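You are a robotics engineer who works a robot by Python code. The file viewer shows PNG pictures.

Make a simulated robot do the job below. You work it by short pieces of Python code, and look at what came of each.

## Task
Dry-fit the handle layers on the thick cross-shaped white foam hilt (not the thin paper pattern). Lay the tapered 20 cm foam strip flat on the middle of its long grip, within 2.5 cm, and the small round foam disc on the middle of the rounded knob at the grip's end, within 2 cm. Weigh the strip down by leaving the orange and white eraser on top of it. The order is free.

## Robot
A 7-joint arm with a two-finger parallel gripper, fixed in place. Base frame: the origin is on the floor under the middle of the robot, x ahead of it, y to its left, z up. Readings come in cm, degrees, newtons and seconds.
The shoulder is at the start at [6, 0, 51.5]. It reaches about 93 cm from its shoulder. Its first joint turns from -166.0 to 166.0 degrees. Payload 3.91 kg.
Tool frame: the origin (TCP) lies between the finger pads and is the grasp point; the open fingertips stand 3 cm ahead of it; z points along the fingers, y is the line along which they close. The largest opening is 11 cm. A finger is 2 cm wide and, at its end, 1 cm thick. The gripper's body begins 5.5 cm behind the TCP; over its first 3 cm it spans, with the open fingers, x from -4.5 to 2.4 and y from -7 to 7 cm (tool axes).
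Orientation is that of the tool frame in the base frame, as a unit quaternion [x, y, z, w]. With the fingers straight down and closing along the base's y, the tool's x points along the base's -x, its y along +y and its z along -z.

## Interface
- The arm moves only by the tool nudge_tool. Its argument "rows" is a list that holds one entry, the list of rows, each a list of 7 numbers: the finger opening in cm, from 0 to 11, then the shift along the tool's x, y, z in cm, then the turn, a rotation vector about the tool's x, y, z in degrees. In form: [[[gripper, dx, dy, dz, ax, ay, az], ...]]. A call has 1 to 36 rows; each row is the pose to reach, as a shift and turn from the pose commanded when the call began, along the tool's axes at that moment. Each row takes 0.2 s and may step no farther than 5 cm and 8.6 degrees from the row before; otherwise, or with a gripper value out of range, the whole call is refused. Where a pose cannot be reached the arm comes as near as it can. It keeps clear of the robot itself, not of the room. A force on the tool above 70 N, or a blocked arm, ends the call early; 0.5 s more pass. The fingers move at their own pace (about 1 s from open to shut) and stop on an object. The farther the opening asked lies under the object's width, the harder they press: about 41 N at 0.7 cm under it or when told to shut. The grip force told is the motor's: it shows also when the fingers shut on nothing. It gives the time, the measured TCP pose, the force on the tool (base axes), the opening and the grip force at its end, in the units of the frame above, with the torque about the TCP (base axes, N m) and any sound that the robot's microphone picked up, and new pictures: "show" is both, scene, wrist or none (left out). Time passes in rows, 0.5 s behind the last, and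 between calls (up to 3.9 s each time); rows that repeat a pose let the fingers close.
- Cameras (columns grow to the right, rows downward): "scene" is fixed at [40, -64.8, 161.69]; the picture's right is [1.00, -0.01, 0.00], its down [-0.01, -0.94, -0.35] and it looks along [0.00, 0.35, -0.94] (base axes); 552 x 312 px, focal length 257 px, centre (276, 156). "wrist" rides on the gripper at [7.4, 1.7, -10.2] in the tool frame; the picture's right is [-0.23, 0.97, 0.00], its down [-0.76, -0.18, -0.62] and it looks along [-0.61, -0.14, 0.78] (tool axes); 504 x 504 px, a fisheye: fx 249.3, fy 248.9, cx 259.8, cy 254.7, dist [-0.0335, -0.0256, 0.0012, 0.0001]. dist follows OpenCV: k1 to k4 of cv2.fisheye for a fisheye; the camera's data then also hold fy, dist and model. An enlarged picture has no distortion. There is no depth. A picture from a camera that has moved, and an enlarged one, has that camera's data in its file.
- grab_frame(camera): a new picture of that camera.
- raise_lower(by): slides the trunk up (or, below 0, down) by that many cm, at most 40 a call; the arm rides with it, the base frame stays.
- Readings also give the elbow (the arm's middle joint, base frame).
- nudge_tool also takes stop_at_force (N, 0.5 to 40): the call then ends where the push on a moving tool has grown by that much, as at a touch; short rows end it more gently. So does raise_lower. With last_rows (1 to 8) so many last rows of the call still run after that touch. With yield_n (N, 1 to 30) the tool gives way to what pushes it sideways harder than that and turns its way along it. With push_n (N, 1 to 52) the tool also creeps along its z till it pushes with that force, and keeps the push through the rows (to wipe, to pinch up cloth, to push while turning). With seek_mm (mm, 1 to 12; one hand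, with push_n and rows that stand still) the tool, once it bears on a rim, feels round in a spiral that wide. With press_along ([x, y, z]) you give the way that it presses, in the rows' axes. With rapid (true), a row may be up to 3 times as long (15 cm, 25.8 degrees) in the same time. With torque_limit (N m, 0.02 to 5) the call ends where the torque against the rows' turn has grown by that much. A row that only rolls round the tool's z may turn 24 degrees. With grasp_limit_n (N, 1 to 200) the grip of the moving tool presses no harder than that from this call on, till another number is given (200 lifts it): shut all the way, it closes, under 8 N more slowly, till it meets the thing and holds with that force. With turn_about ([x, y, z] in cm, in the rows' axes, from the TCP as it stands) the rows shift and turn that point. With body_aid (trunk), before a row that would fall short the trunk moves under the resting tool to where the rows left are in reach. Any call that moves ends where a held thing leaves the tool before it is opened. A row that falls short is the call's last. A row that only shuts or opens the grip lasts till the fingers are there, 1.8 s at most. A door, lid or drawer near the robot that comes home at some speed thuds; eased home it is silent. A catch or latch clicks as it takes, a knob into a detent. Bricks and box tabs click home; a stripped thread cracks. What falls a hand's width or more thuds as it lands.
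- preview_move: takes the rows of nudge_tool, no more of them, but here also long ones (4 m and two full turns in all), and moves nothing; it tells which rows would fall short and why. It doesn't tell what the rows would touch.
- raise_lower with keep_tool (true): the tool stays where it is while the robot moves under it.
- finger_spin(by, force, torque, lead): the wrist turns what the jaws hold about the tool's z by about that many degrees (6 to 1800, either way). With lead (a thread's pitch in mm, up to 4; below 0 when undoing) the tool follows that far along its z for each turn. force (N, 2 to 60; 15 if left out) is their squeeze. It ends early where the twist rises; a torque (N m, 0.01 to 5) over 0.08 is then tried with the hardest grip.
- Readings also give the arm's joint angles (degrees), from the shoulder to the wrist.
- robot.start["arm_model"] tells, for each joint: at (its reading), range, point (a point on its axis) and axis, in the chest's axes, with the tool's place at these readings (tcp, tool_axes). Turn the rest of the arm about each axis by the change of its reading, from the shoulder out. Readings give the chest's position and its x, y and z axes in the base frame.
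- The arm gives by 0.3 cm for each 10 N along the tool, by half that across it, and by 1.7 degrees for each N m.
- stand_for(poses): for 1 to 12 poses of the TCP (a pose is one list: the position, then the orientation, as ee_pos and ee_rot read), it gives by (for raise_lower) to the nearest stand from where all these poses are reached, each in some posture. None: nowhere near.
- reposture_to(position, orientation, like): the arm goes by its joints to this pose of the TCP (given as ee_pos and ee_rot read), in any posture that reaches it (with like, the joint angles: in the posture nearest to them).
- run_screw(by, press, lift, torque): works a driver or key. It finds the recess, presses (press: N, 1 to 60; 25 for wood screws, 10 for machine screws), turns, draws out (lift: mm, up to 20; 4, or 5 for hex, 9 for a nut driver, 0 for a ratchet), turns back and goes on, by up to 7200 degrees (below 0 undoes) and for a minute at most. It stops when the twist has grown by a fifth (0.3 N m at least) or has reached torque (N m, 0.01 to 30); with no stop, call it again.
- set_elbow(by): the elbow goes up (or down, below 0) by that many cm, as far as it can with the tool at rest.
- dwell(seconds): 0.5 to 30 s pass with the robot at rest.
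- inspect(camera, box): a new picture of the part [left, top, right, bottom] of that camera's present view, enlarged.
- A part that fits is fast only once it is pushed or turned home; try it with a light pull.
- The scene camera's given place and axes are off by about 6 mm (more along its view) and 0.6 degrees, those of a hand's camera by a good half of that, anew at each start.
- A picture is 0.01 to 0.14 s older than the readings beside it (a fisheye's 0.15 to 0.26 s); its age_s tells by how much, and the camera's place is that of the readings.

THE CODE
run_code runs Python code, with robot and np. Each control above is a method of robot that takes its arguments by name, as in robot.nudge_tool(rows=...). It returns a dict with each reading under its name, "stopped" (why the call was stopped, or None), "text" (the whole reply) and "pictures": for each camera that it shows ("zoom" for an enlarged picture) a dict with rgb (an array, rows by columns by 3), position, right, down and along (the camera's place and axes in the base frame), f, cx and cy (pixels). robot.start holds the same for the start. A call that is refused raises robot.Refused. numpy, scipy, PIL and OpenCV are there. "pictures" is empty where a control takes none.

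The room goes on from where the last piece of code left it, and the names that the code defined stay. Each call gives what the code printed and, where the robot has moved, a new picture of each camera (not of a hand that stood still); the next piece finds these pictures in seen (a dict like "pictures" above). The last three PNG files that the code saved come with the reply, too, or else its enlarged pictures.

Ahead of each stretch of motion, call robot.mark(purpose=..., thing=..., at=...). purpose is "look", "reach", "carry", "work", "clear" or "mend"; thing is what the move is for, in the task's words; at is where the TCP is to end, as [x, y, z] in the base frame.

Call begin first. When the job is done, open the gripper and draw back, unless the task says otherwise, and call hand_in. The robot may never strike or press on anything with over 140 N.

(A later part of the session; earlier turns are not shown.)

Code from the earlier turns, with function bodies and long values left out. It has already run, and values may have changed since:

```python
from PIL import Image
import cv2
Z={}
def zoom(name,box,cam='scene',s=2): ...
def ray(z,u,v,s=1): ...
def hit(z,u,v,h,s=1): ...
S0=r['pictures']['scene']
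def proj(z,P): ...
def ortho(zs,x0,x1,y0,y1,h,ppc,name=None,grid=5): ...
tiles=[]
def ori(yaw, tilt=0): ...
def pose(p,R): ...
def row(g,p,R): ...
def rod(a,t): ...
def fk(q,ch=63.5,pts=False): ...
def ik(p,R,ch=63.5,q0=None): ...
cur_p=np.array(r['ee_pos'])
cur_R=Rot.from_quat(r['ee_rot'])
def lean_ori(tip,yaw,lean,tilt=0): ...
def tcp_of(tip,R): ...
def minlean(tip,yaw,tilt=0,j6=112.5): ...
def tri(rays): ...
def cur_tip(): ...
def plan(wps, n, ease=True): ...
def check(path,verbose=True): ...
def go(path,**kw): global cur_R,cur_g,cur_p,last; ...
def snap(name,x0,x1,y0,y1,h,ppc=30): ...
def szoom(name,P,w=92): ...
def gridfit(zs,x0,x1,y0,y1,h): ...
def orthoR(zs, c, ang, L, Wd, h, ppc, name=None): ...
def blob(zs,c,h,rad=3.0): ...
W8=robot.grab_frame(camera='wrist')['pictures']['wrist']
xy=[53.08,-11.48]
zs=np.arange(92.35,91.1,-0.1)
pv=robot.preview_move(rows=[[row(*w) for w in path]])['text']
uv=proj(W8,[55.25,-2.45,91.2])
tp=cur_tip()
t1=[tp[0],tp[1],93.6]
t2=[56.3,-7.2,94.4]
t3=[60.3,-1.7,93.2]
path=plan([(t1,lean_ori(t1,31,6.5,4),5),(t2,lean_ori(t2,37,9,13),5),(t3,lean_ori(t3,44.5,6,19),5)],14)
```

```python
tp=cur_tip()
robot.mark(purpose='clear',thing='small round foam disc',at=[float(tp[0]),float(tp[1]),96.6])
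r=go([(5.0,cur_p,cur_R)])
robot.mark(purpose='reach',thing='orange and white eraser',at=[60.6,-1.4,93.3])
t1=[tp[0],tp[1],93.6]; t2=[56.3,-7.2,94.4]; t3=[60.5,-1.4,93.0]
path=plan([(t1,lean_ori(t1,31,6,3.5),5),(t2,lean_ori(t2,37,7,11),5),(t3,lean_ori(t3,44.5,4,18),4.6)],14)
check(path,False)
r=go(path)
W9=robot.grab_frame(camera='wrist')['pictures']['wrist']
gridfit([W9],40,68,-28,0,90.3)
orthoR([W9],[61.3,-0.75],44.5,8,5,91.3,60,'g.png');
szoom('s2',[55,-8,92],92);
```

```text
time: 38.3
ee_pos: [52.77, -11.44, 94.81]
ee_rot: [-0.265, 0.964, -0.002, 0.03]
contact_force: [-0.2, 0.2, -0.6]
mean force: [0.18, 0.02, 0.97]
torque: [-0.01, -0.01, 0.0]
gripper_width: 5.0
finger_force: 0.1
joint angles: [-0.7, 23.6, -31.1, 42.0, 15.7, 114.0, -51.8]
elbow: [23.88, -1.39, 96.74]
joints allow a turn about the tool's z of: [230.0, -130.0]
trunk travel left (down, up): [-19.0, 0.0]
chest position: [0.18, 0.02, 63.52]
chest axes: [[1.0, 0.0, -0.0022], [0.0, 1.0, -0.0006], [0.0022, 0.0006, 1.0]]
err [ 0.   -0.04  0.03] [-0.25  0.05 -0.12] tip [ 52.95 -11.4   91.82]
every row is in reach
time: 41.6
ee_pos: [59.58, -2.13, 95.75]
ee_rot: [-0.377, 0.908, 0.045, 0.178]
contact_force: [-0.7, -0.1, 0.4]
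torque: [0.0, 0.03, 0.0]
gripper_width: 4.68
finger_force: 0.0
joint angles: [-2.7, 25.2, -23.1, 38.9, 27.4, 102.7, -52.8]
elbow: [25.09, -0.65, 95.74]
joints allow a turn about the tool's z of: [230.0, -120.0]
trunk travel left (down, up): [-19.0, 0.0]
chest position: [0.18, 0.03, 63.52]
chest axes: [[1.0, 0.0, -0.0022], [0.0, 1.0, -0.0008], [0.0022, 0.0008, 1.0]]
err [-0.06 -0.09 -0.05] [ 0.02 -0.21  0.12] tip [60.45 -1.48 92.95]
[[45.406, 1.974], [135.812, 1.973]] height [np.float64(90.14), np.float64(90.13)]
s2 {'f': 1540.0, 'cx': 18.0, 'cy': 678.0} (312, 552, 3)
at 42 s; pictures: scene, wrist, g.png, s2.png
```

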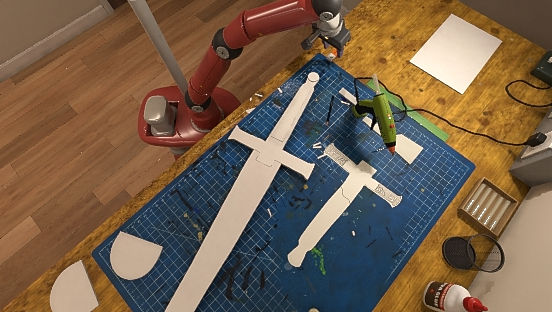

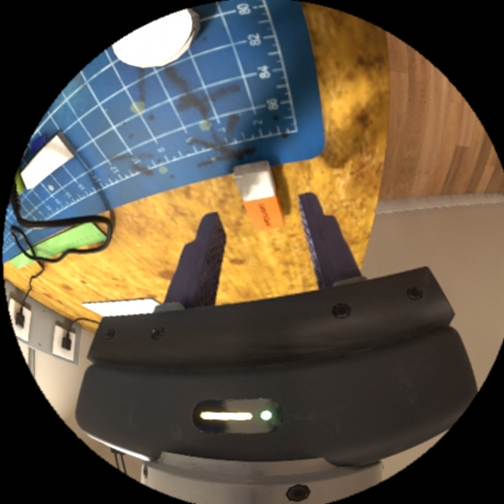

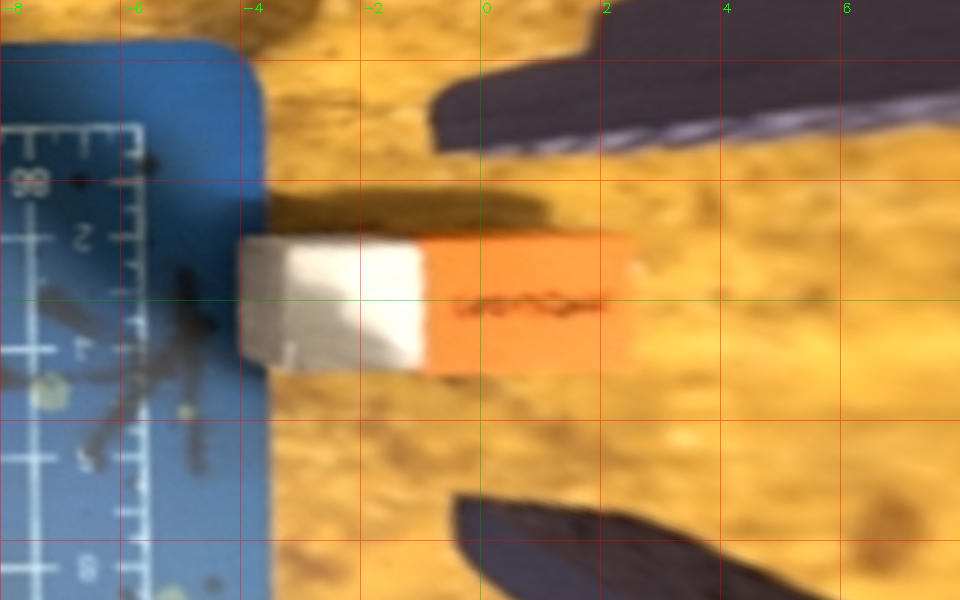

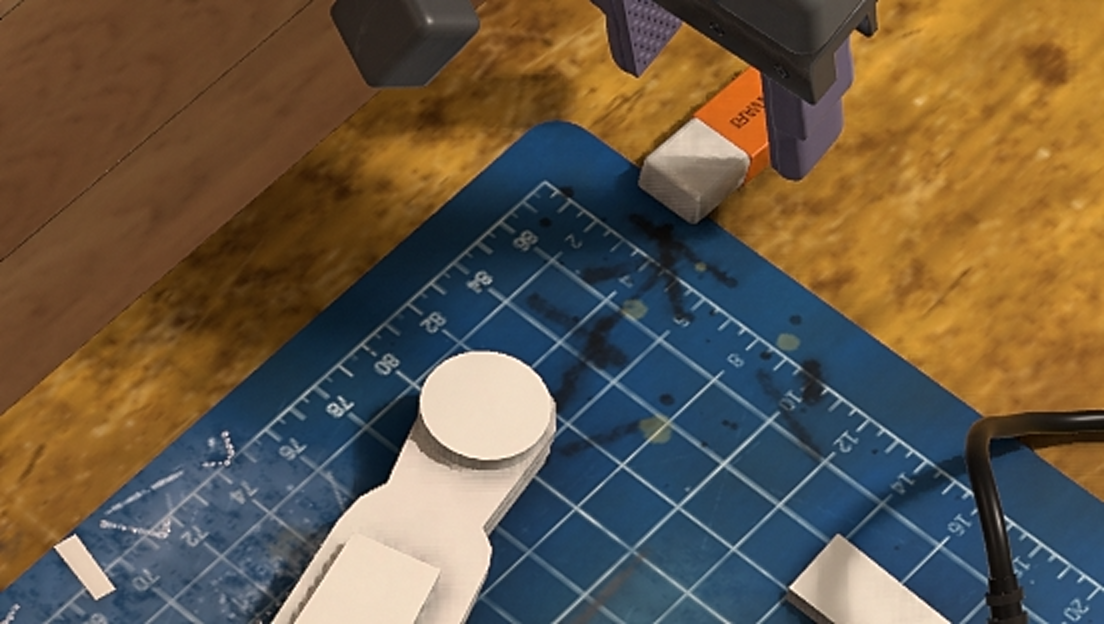

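```python
t=[61.33,-0.72,90.6]
path=plan([(t,ori(44.5,18),4.2)],7)
r=go(path,stop_at_force=5)
if not r['stopped']:
    r=go([(0,cur_p,cur_R)],grasp_limit_n=12)
zoom('wz',[190,150,340,300],'wrist');
szoom('s2',[58,-4,92],92);
```

```text
time: 43.6
ee_pos: [60.83, -1.39, 93.28]
ee_rot: [-0.373, 0.914, 0.059, 0.147]
contact_force: [0.7, -0.2, 0.7]
torque: [-0.02, 0.0, -0.01]
gripper_width: 4.39
finger_force: 0.0
joint angles: [-2.8, 28.0, -22.5, 38.3, 27.3, 104.3, -51.6]
elbow: [26.57, -0.93, 95.01]
joints allow a turn about the tool's z of: [230.0, -120.0]
trunk travel left (down, up): [-19.0, 0.0]
chest position: [0.2, 0.03, 63.52]
chest axes: [[1.0, 0.0, -0.0025], [0.0, 1.0, -0.0009], [0.0025, 0.0009, 1.0]]
err [ 0.16 -0.02 -0.17] [ 0.09 -0.24 -0.12] tip [61.5  -0.74 90.43]
time: 45.8
ee_pos: [60.84, -1.38, 93.31]
ee_rot: [-0.375, 0.914, 0.057, 0.146]
contact_force: [-0.1, -0.6, 1.1]
mean force: [-0.03, -0.01, 0.08]
torque: [0.0, 0.01, 0.0]
gripper_width: 2.12
finger_force: 10.8
joint angles: [-2.9, 28.0, -22.5, 38.2, 27.0, 104.3, -51.6]
elbow: [26.77, -0.4, 94.93]
joints allow a turn about the tool's z of: [230.0, -120.0]
trunk travel left (down, up): [-19.0, 0.0]
chest position: [0.2, 0.03, 63.52]
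chest axes: [[1.0, 0.0, -0.0025], [0.0, 1.0, -0.0009], [0.0025, 0.0009, 1.0]]
err [ 0.17 -0.01 -0.14] [-0.2  -0.23  0.07] tip [61.51 -0.74 90.46]
wz {'f': 751.1, 'cx': 233.0, 'cy': 356.9} (504, 504, 3)
s2 {'f': 1540.0, 'cx': -30.0, 'cy': 732.0} (312, 552, 3)
at 46 s; pictures: scene, wrist, wz.png, s2.png
```

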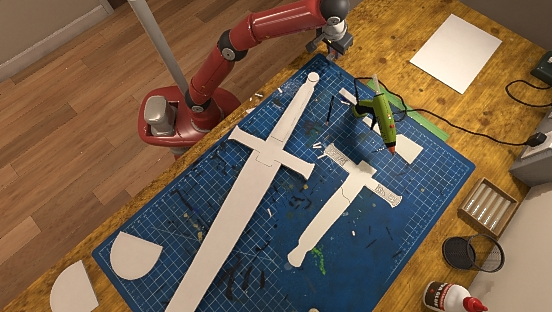

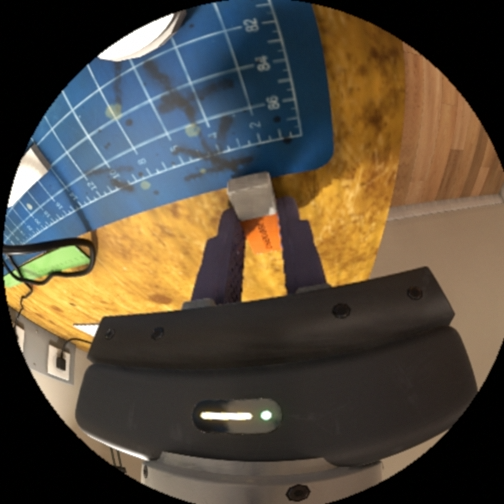

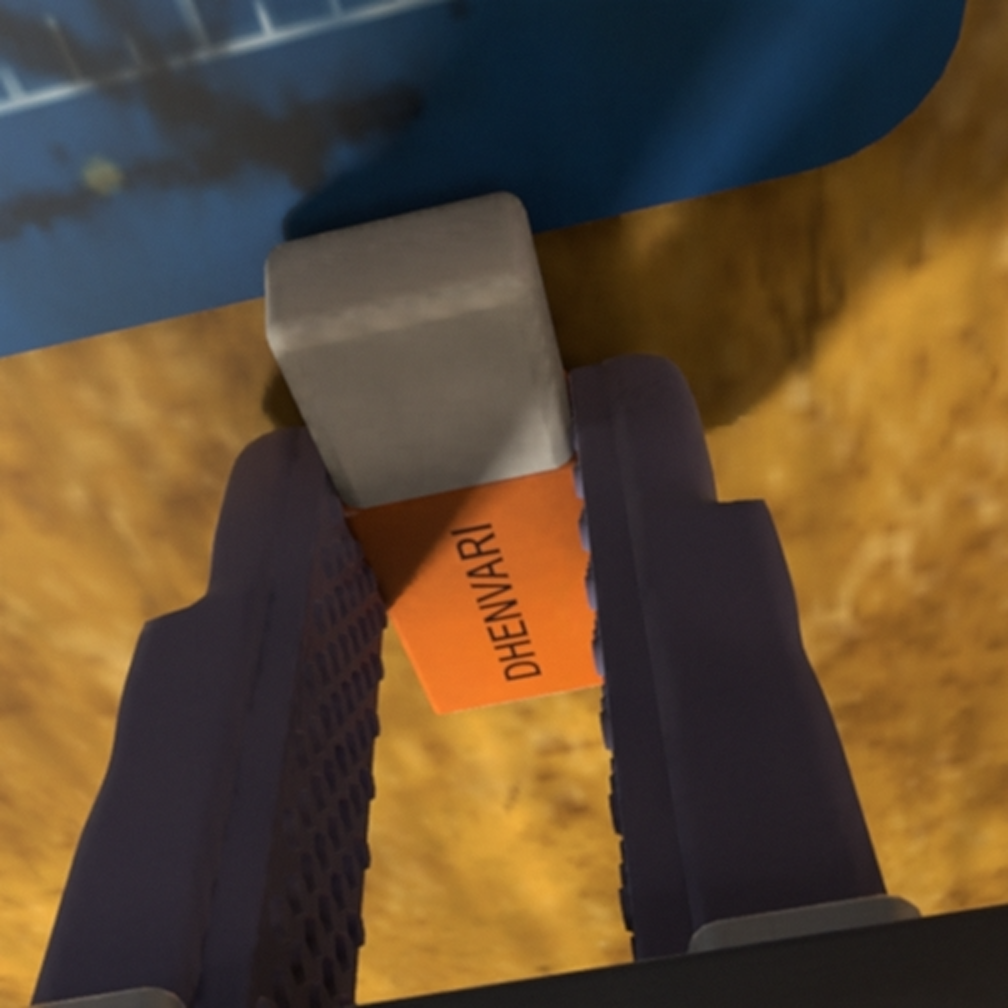

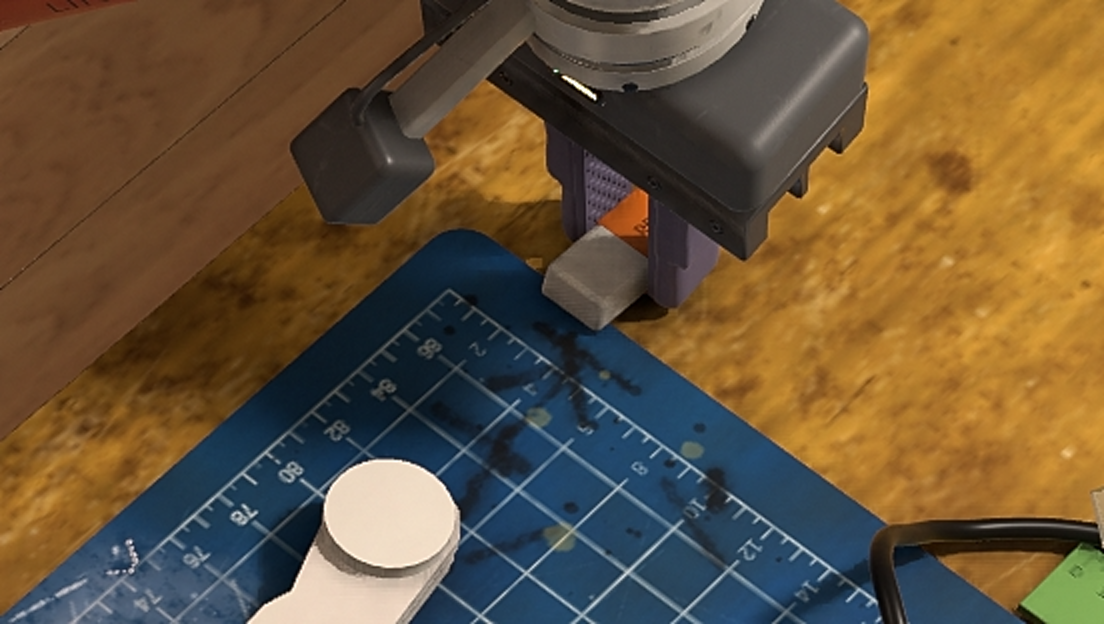

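```python
robot.mark(purpose='carry',thing='orange and white eraser',at=[45.1,-25.4,95.5])
t1=[60.8,-1.3,92.8]; t2=[57.0,-6.5,95.5]; t3=[50.5,-16.5,95.8]; t4=[45.8,-24.55,94.5]
path=plan([(t1,lean_ori(t1,44.5,3,19.5),0),(t2,lean_ori(t2,46,7,20.5),0),(t3,lean_ori(t3,49,8,20.5),0),(t4,lean_ori(t4,51,7,20.5),0)],19)
check(path)
pv=robot.preview_move(rows=[[row(*w) for w in path]])['text']
if 'every row' in pv:
    r=go(path)
    W10=robot.grab_frame(camera='wrist')['pictures']['wrist']
    orthoR([W10],[45.55,-24.35],61,20,7,92.2,30,'g.png');
    szoom('s2',[45.5,-24,93],160);
```

```text
0.0 [61.2 -0.8 91.2] [  7.  27.  -0.  38.  15. 102. -47.] 0.0
0.0 [61.1 -1.  92.1] [  7.  26.   0.  38.  15. 101. -47.] 0.0
0.0 [60.7 -1.4 92.9] [  8.  25.   0.  39.  16. 101. -48.] 0.0
0.0 [60.2 -2.1 93.7] [  9.  23.  -0.  40.  16. 100. -49.] 0.0
0.0 [59.3 -3.3 94.5] [ 11.  21.   0.  42.  17.  99. -51.] 0.0
0.0 [58.1 -4.9 95.2] [ 13.  19.  -0.  44.  18.  99. -54.] 0.0
0.0 [57.  -6.5 95.5] [ 16.  18.  -0.  46.  19.  99. -57.] 0.0
0.0 [55.8 -8.2 95.6] [ 18.  16.  -0.  48.  20.  99. -60.] 0.0
0.0 [ 54.6 -10.   95.7] [ 21.  15.   0.  49.  20. 100. -63.] 0.0
0.0 [ 53.4 -11.9  95.7] [ 24.  14.   0.  50.  21. 100. -66.] 0.0
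0.0 [ 52.2 -13.8  95.8] [ 27.  14.  -0.  51.  21. 101. -69.] 0.0
0.0 [ 51.  -15.6  95.8] [ 29.  14.   0.  51.  22. 102. -72.] 0.0
0.0 [ 50.  -17.4  95.8] [ 32.  14.  -0.  51.  22. 103. -75.] 0.0
0.0 [ 49.  -19.   95.6] [ 35.  14.  -0.  51.  23. 104. -78.] 0.0
0.0 [ 48.1 -20.5  95.4] [ 37.  14.   0.  51.  23. 105. -80.] 0.0
0.0 [ 47.3 -21.8  95.1] [ 39.  15.  -0.  51.  23. 106. -82.] 0.0
0.0 [ 46.7 -23.   94.9] [ 40.  15.   0.  51.  23. 106. -84.] 0.0
0.0 [ 46.2 -23.9  94.7] [ 41.  15.  -0.  50.  23. 107. -85.] 0.0
0.0 [ 45.8 -24.5  94.5] [ 42.  16.  -0.  50.  23. 107. -86.] 0.0
every row is in reach
time: 50.1
ee_pos: [44.97, -25.43, 97.15]
ee_rot: [-0.431, 0.881, 0.026, 0.193]
contact_force: [0.4, -0.9, -0.5]
torque: [0.01, 0.0, 0.0]
gripper_width: 2.12
finger_force: 11.5
joint angles: [26.2, 17.0, -26.6, 49.7, 32.0, 109.8, -91.2]
elbow: [18.19, -7.79, 98.27]
joints allow a turn about the tool's z of: [270.0, -80.0]
trunk travel left (down, up): [-19.0, 0.0]
chest position: [0.13, -0.04, 63.52]
chest axes: [[1.0, 0.0, -0.0014], [0.0, 1.0, 0.0004], [0.0014, -0.0004, 1.0]]
err [ 0.12 -0.24 -0.12] [ 0.03 -0.   -0.12] tip [ 45.92 -24.79  94.38]
s2 {'f': 885.5, 'cx': 220.8, 'cy': 314.7} (312, 552, 3)
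at 50 s; pictures: scene, wrist, g.png, s2.png
```

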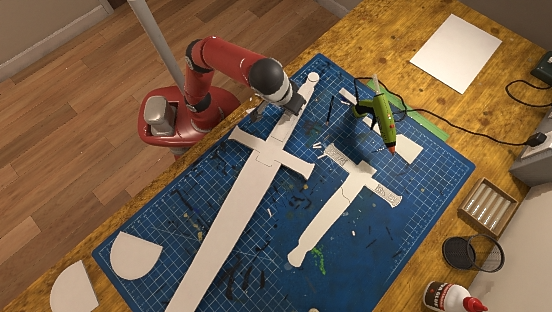

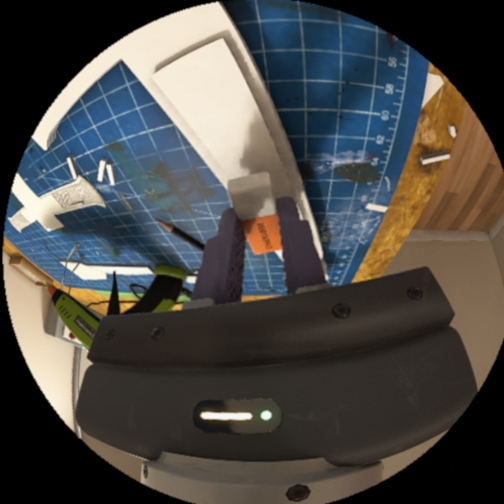

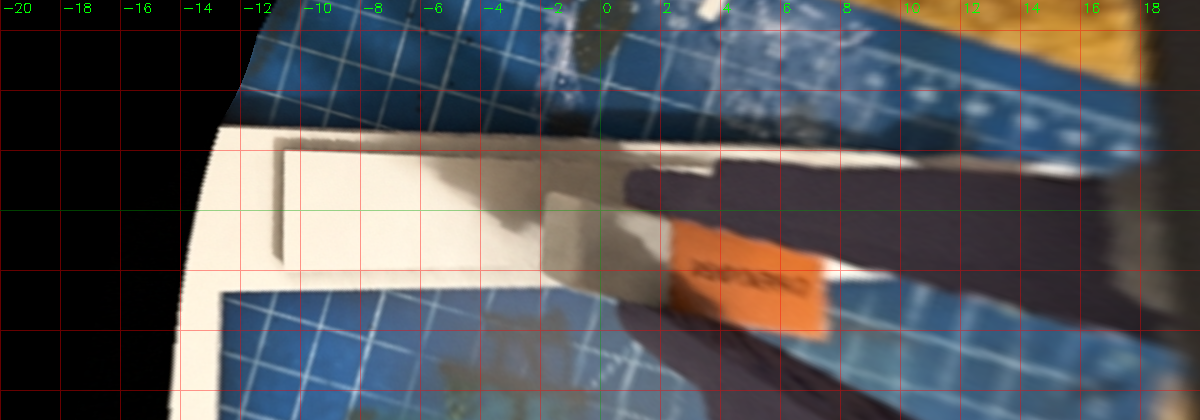

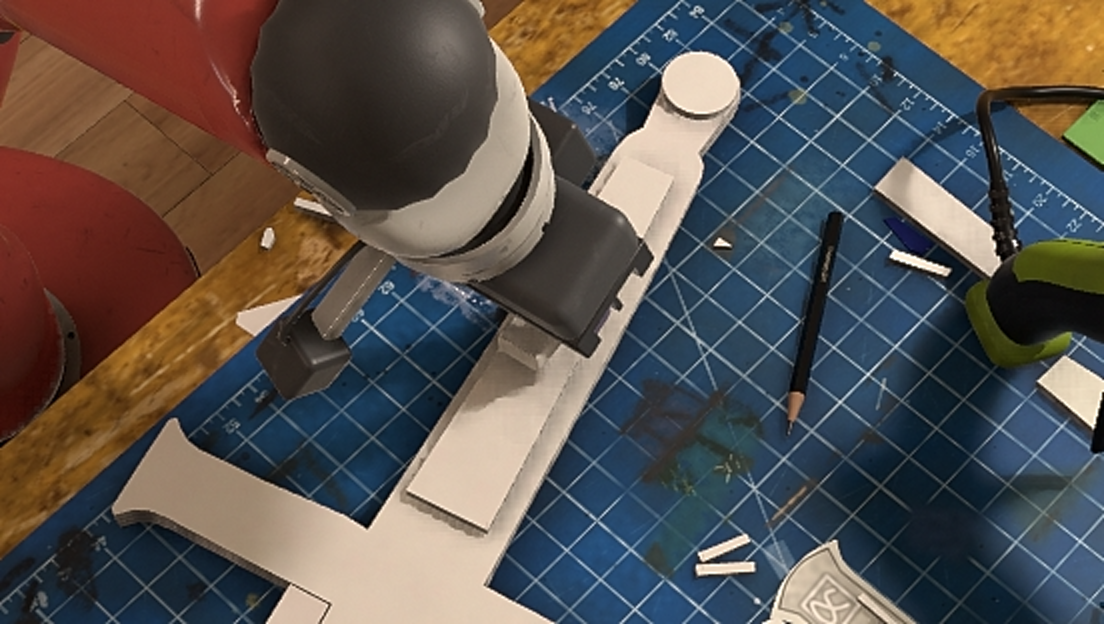

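```python
xy=[45.58,-24.42]
path=plan([(xy+[93.25],lean_ori(xy,50,4.3,20.3),0)],5)
for z_ in np.arange(93.15,91.85,-0.1):
    R=lean_ori(xy,50,np.interp(z_,[91.9,92.6,93.25],[1.5,2.6,4.3]),20.3); path.append((0,tcp_of(xy+[z_],R),R))
pv=robot.preview_move(rows=[[row(*w) for w in path]])['text']; print(pv)
if 'every row' in pv:
    r=go(path,stop_at_force=3.5)
    szoom('s2',[45.5,-24,93],110);
    zoom('wz',[170,120,350,300],'wrist');
```

```text
every row is in reach
time: 53.3
ee_pos: [44.78, -25.43, 95.55]
ee_rot: [-0.42, 0.889, 0.057, 0.174]
contact_force: [0.5, -0.7, 1.1]
torque: [-0.01, -0.02, -0.04]
gripper_width: 2.12
finger_force: 12.1
joint angles: [23.8, 18.5, -30.7, 51.0, 33.0, 111.9, -91.0]
elbow: [18.78, -7.79, 97.9]
joints allow a turn about the tool's z of: [260.0, -80.0]
trunk travel left (down, up): [-19.0, 0.0]
chest position: [0.11, -0.01, 63.44]
chest axes: [[1.0, 0.0, -0.0015], [0.0, 1.0, 0.0004], [0.0015, -0.0004, 1.0]]
stopped in row 14: the force on the tool changed by as much as was asked; the commanded pose now lies on the row's line, as far along as the tool got
err [-0.07 -0.25  0.89] [-0.37 -1.11  0.12] tip [ 45.56 -24.69  92.75]
s2 {'f': 1288.0, 'cx': 195.7, 'cy': 386.8} (312, 552, 3)
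wz {'f': 580.7, 'cx': 251.2, 'cy': 384.4} (504, 504, 3)
at 53 s; pictures: scene, wrist, s2.png, wz.png
```

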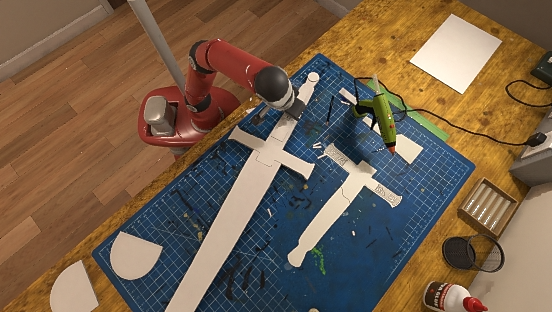

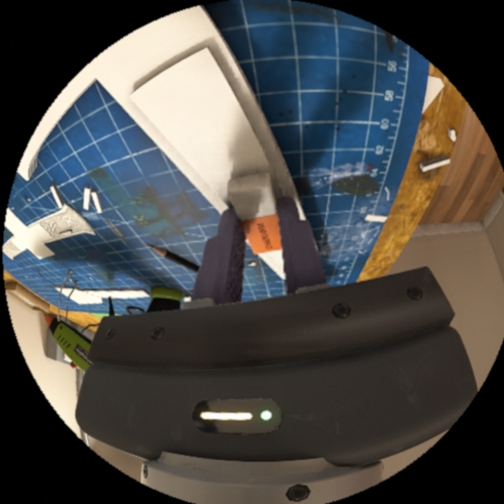

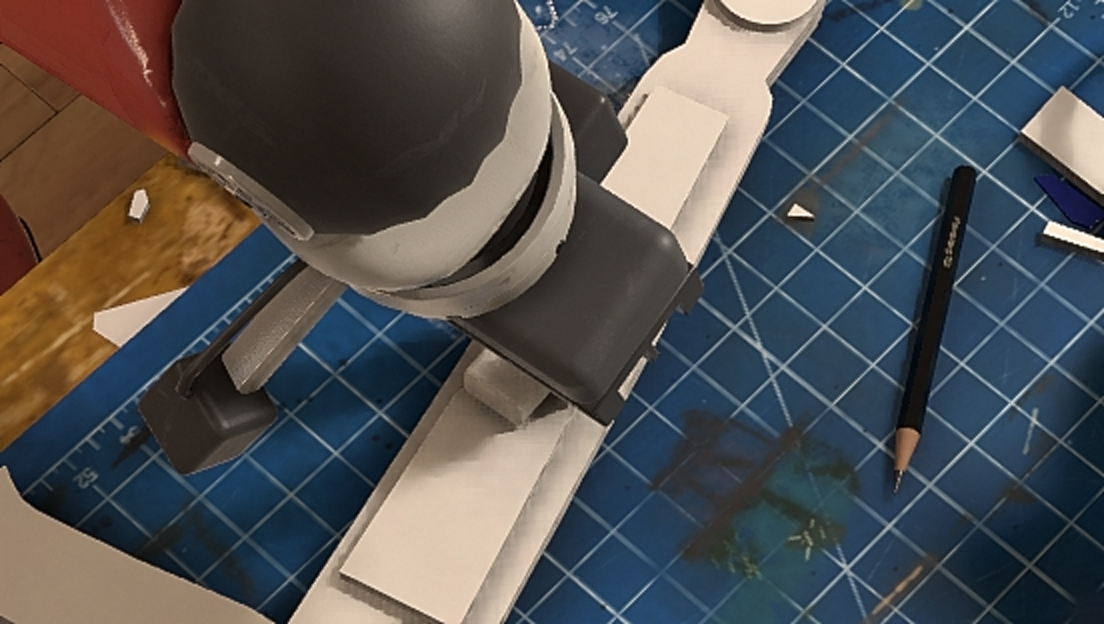

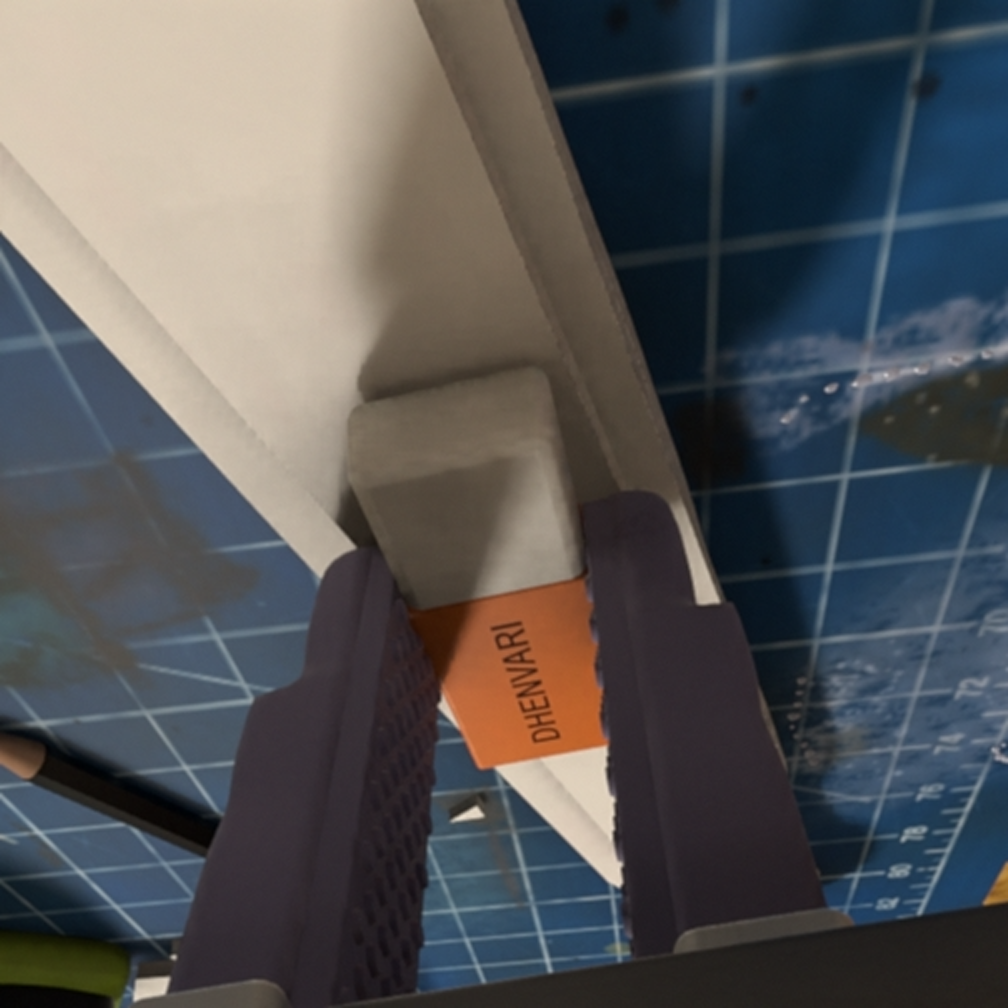

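```python
tp=cur_tip()
t1=[tp[0]-.3,tp[1]-.35,95.0]; t2=[42.5,-22.5,98.0]; t3=[35,-14,100]
R3=lean_ori(t3,40,12,16)
robot.mark(purpose='clear',thing='orange and white eraser',at=[float(a) for a in tcp_of(t3,R3)])
r=go([(4.6,cur_p,cur_R)])
path=plan([(t1,lean_ori(t1,50,8,20.3),5),(t2,lean_ori(t2,47,11,19),6.5),(t3,R3,8)],14)
pv=robot.preview_move(rows=[[row(*w) for w in path]])['text']; print(pv)
if 'every row' in pv:
    r=go(path)
    F=[szoom('f%d'%i,P,92) for i,P in enumerate(([40,-33,92],[45.5,-24,92],[52,-13,92]))]
    big=szoom('s2',[45.5,-24,93],160)
    orthoR([big]+F,[45.55,-24.35],61,20,7,92.1,30,'g.png')
    S1=robot.grab_frame(camera='scene')['pictures']['scene']
    Image.fromarray(cv2.resize(np.clip(cv2.absdiff(S1['rgb'],S0['rgb']).astype(int)*2,0,255).astype(np.uint8),None,fx=2,fy=2)).save('diff.png')
```

```text
time: 53.9
ee_pos: [44.83, -25.4, 95.45]
ee_rot: [-0.419, 0.889, 0.058, 0.173]
contact_force: [-0.5, -0.6, 3.2]
mean force: [0.71, -0.53, 1.12]
torque: [0.0, 0.04, 0.0]
gripper_width: 4.62
finger_force: 0.1
joint angles: [23.7, 18.5, -30.7, 51.1, 32.9, 112.0, -91.0]
elbow: [18.78, -7.79, 97.9]
joints allow a turn about the tool's z of: [260.0, -80.0]
trunk travel left (down, up): [-19.0, 0.0]
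chest position: [0.1, -0.0, 63.45]
chest axes: [[1.0, 0.0, -0.0013], [0.0, 1.0, 0.0004], [0.0013, -0.0004, 1.0]]
err [ 0.05  0.03 -0.1 ] [ 0.07  0.16 -0.08] tip [ 45.61 -24.66  92.65]
every row is in reach
time: 57.7
ee_pos: [33.96, -14.05, 102.77]
ee_rot: [-0.348, 0.915, -0.027, 0.201]
contact_force: [0.0, 0.8, 0.4]
torque: [-0.03, -0.01, 0.0]
gripper_width: 7.92
finger_force: 0.1
joint angles: [10.2, -10.5, -20.5, 69.6, 12.7, 102.8, -67.8]
elbow: [2.36, -0.69, 100.75]
joints allow a turn about the tool's z of: [240.0, -110.0]
trunk travel left (down, up): [-19.0, 0.0]
chest position: [0.09, 0.04, 63.38]
chest axes: [[1.0, 0.0, -0.0002], [0.0, 1.0, -0.0004], [0.0002, 0.0004, 1.0]]
err [0.13 0.22 0.02] [-0.09  0.12  0.08] tip [ 35.12 -13.78 100.02]
f0 {'f': 1540.0, 'cx': 282.0, 'cy': 264.0} (312, 552, 3)
f1 {'f': 1540.0, 'cx': 180.0, 'cy': 420.0} (312, 552, 3)
f2 {'f': 1540.0, 'cx': 66.0, 'cy': 600.0} (312, 552, 3)
s2 {'f': 885.5, 'cx': 220.8, 'cy': 314.7} (312, 552, 3)
at 58 s; pictures: scene, wrist, s2.png, g.png, diff.png
```

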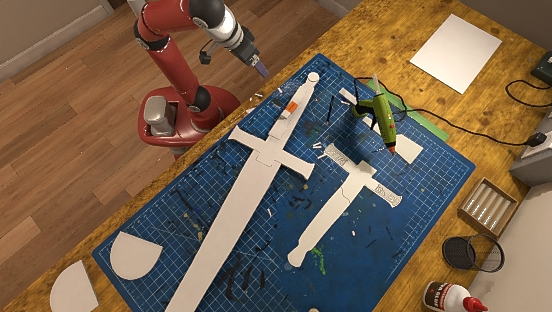

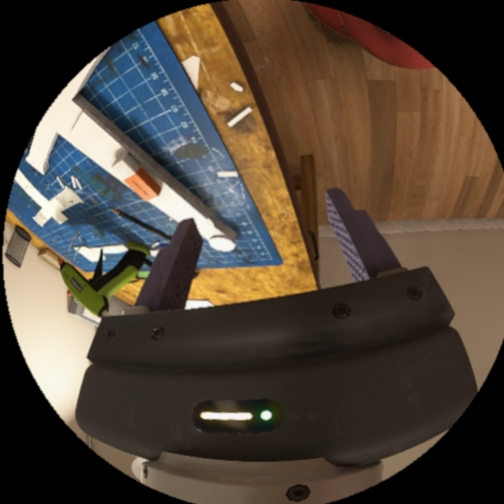

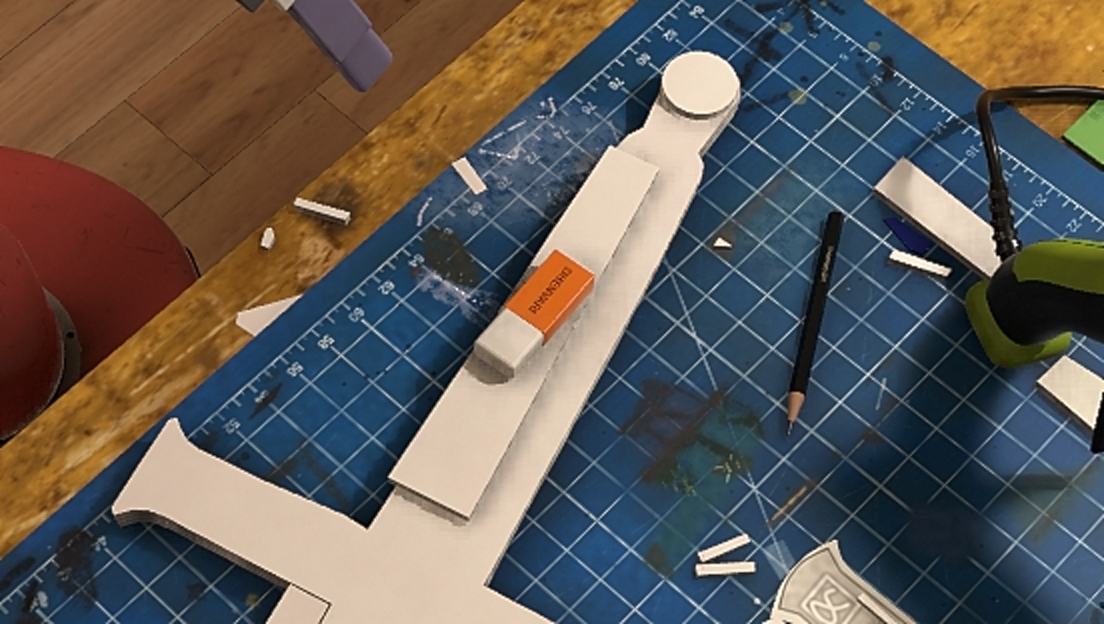

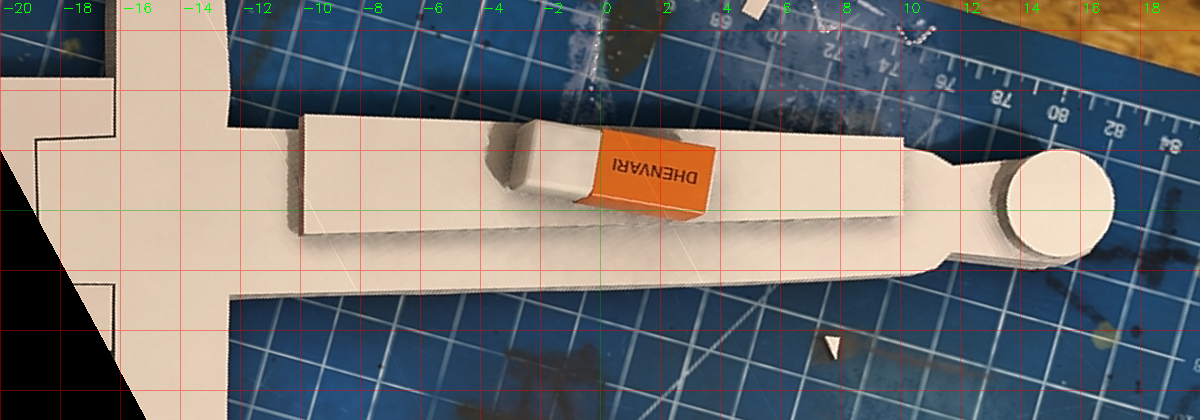

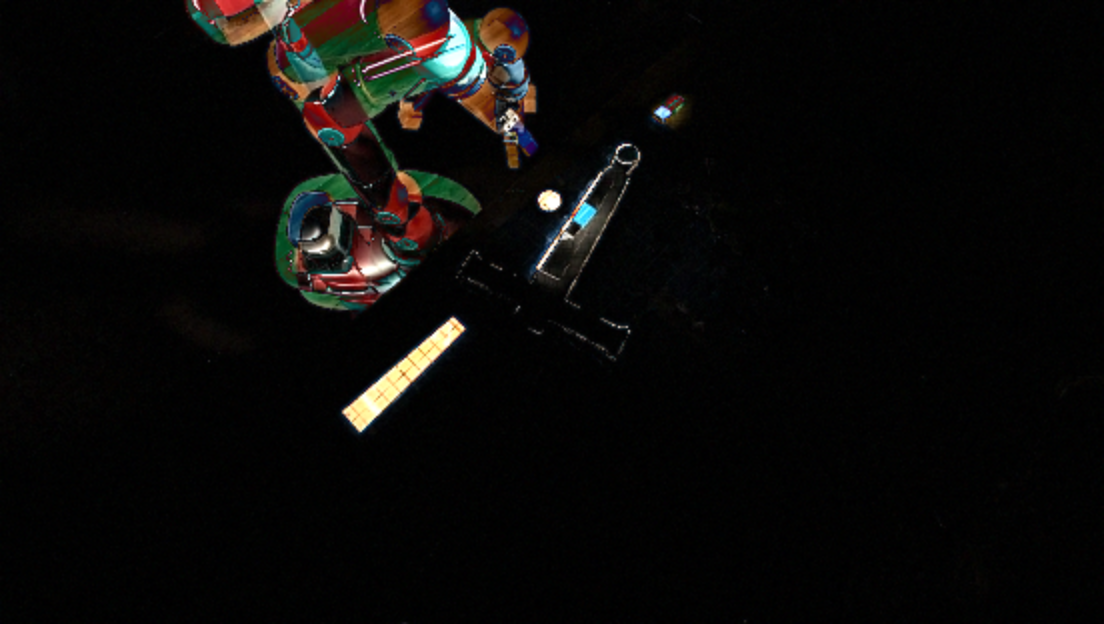

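```python
zoom('wz',[50,90,250,270],'wrist');
zoom('wz2',[100,135,190,215],'wrist');
szoom('s2',[45.5,-24,92],92);
# from the rectified picture, 30 px per cm
print('strip centre off the grip middle (cm):',np.hypot(((304+903)/2-(230+957)/2)/30,(212-(114+234+138+215)/4)/30).round(2))
print('disc centre off the knob middle (cm):',np.hypot((1060-(957+1116)/2)/30,(210-203)/30).round(2))
```

```text
wz {'f': 225.7, 'cx': 483.9, 'cy': 483.9} (504, 504, 3)
wz2 {'f': 862.9, 'cx': 755.1, 'cy': 606.6} (504, 504, 3)
s2 {'f': 1540.0, 'cx': 180.0, 'cy': 420.0} (312, 552, 3)
strip centre off the grip middle (cm): 1.27
disc centre off the knob middle (cm): 0.82
at 58 s; pictures: wz.png, wz2.png, s2.png
```

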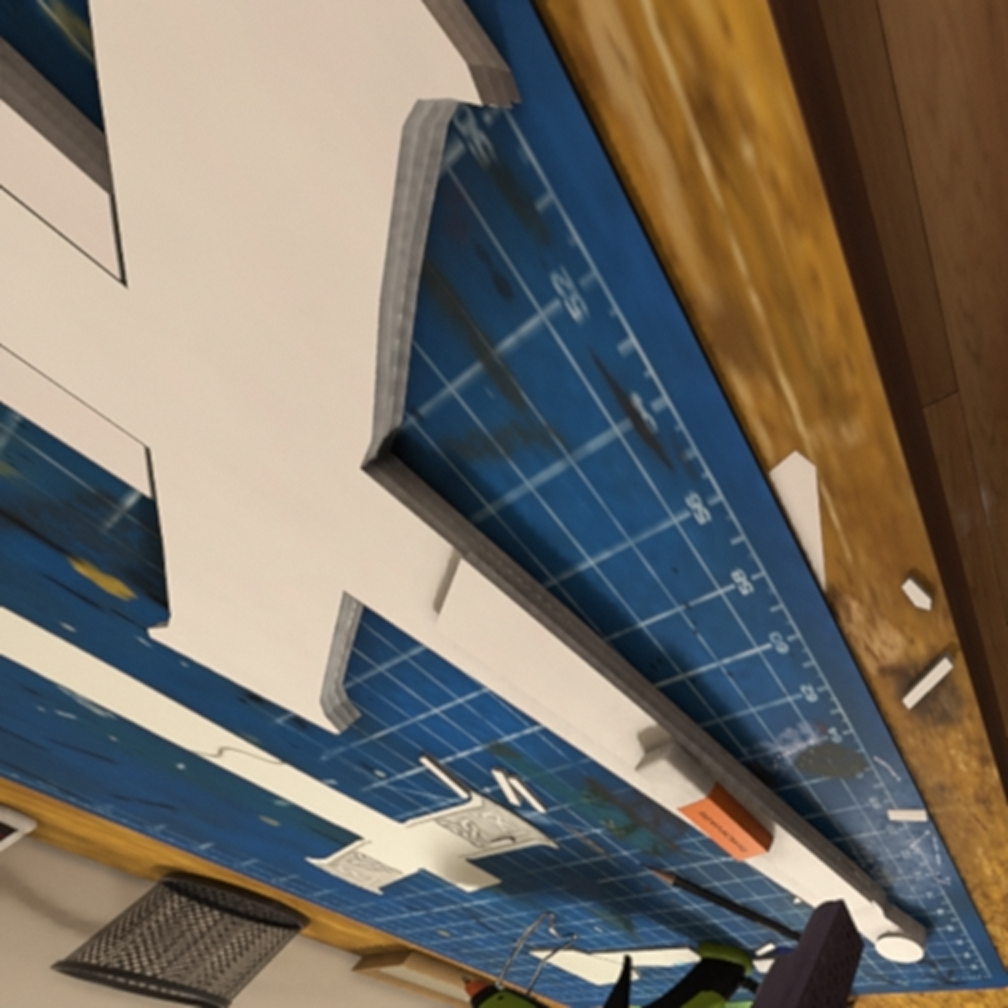

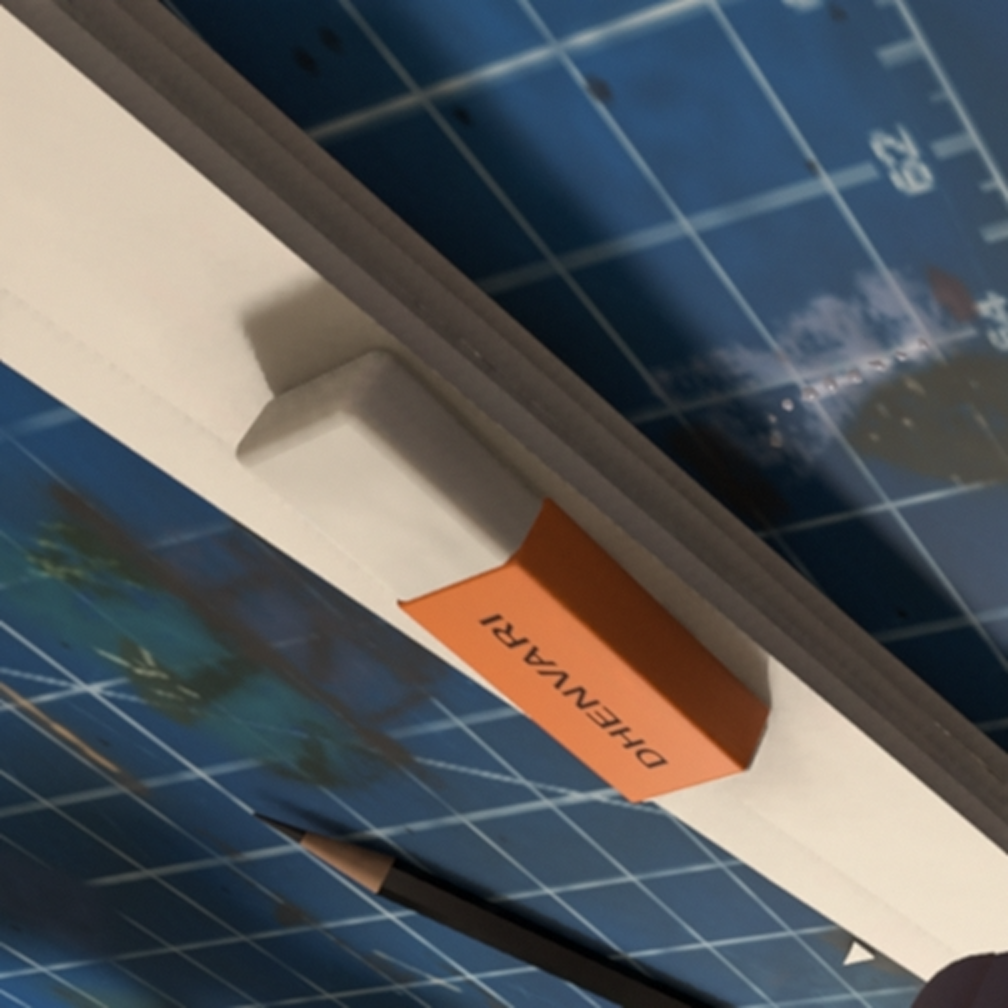

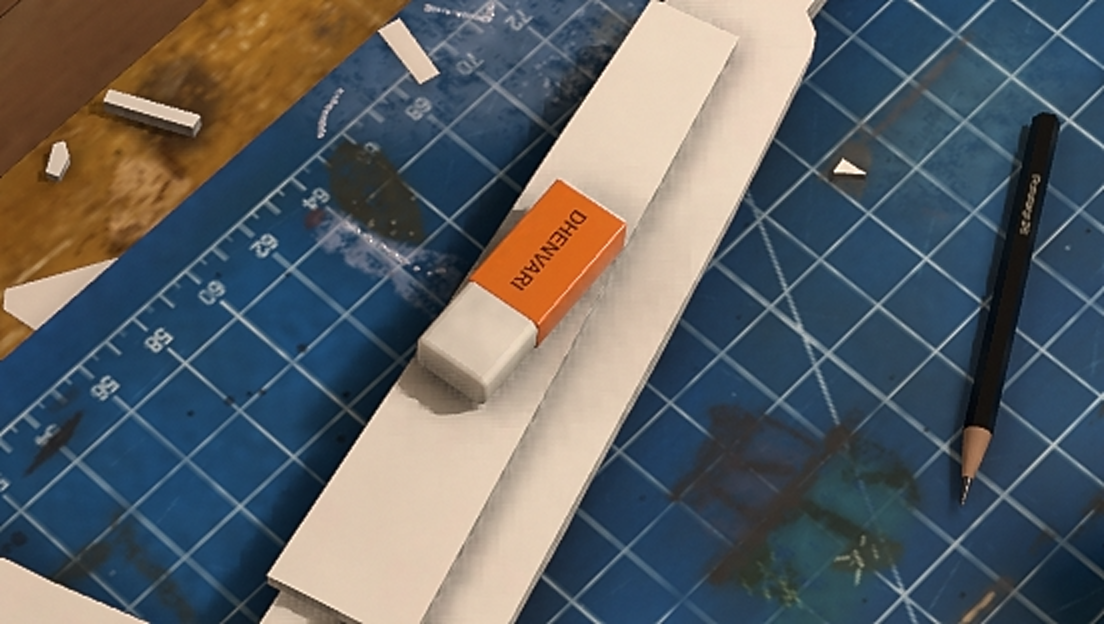

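Request:
hand_in()

```text
Handed in.
```

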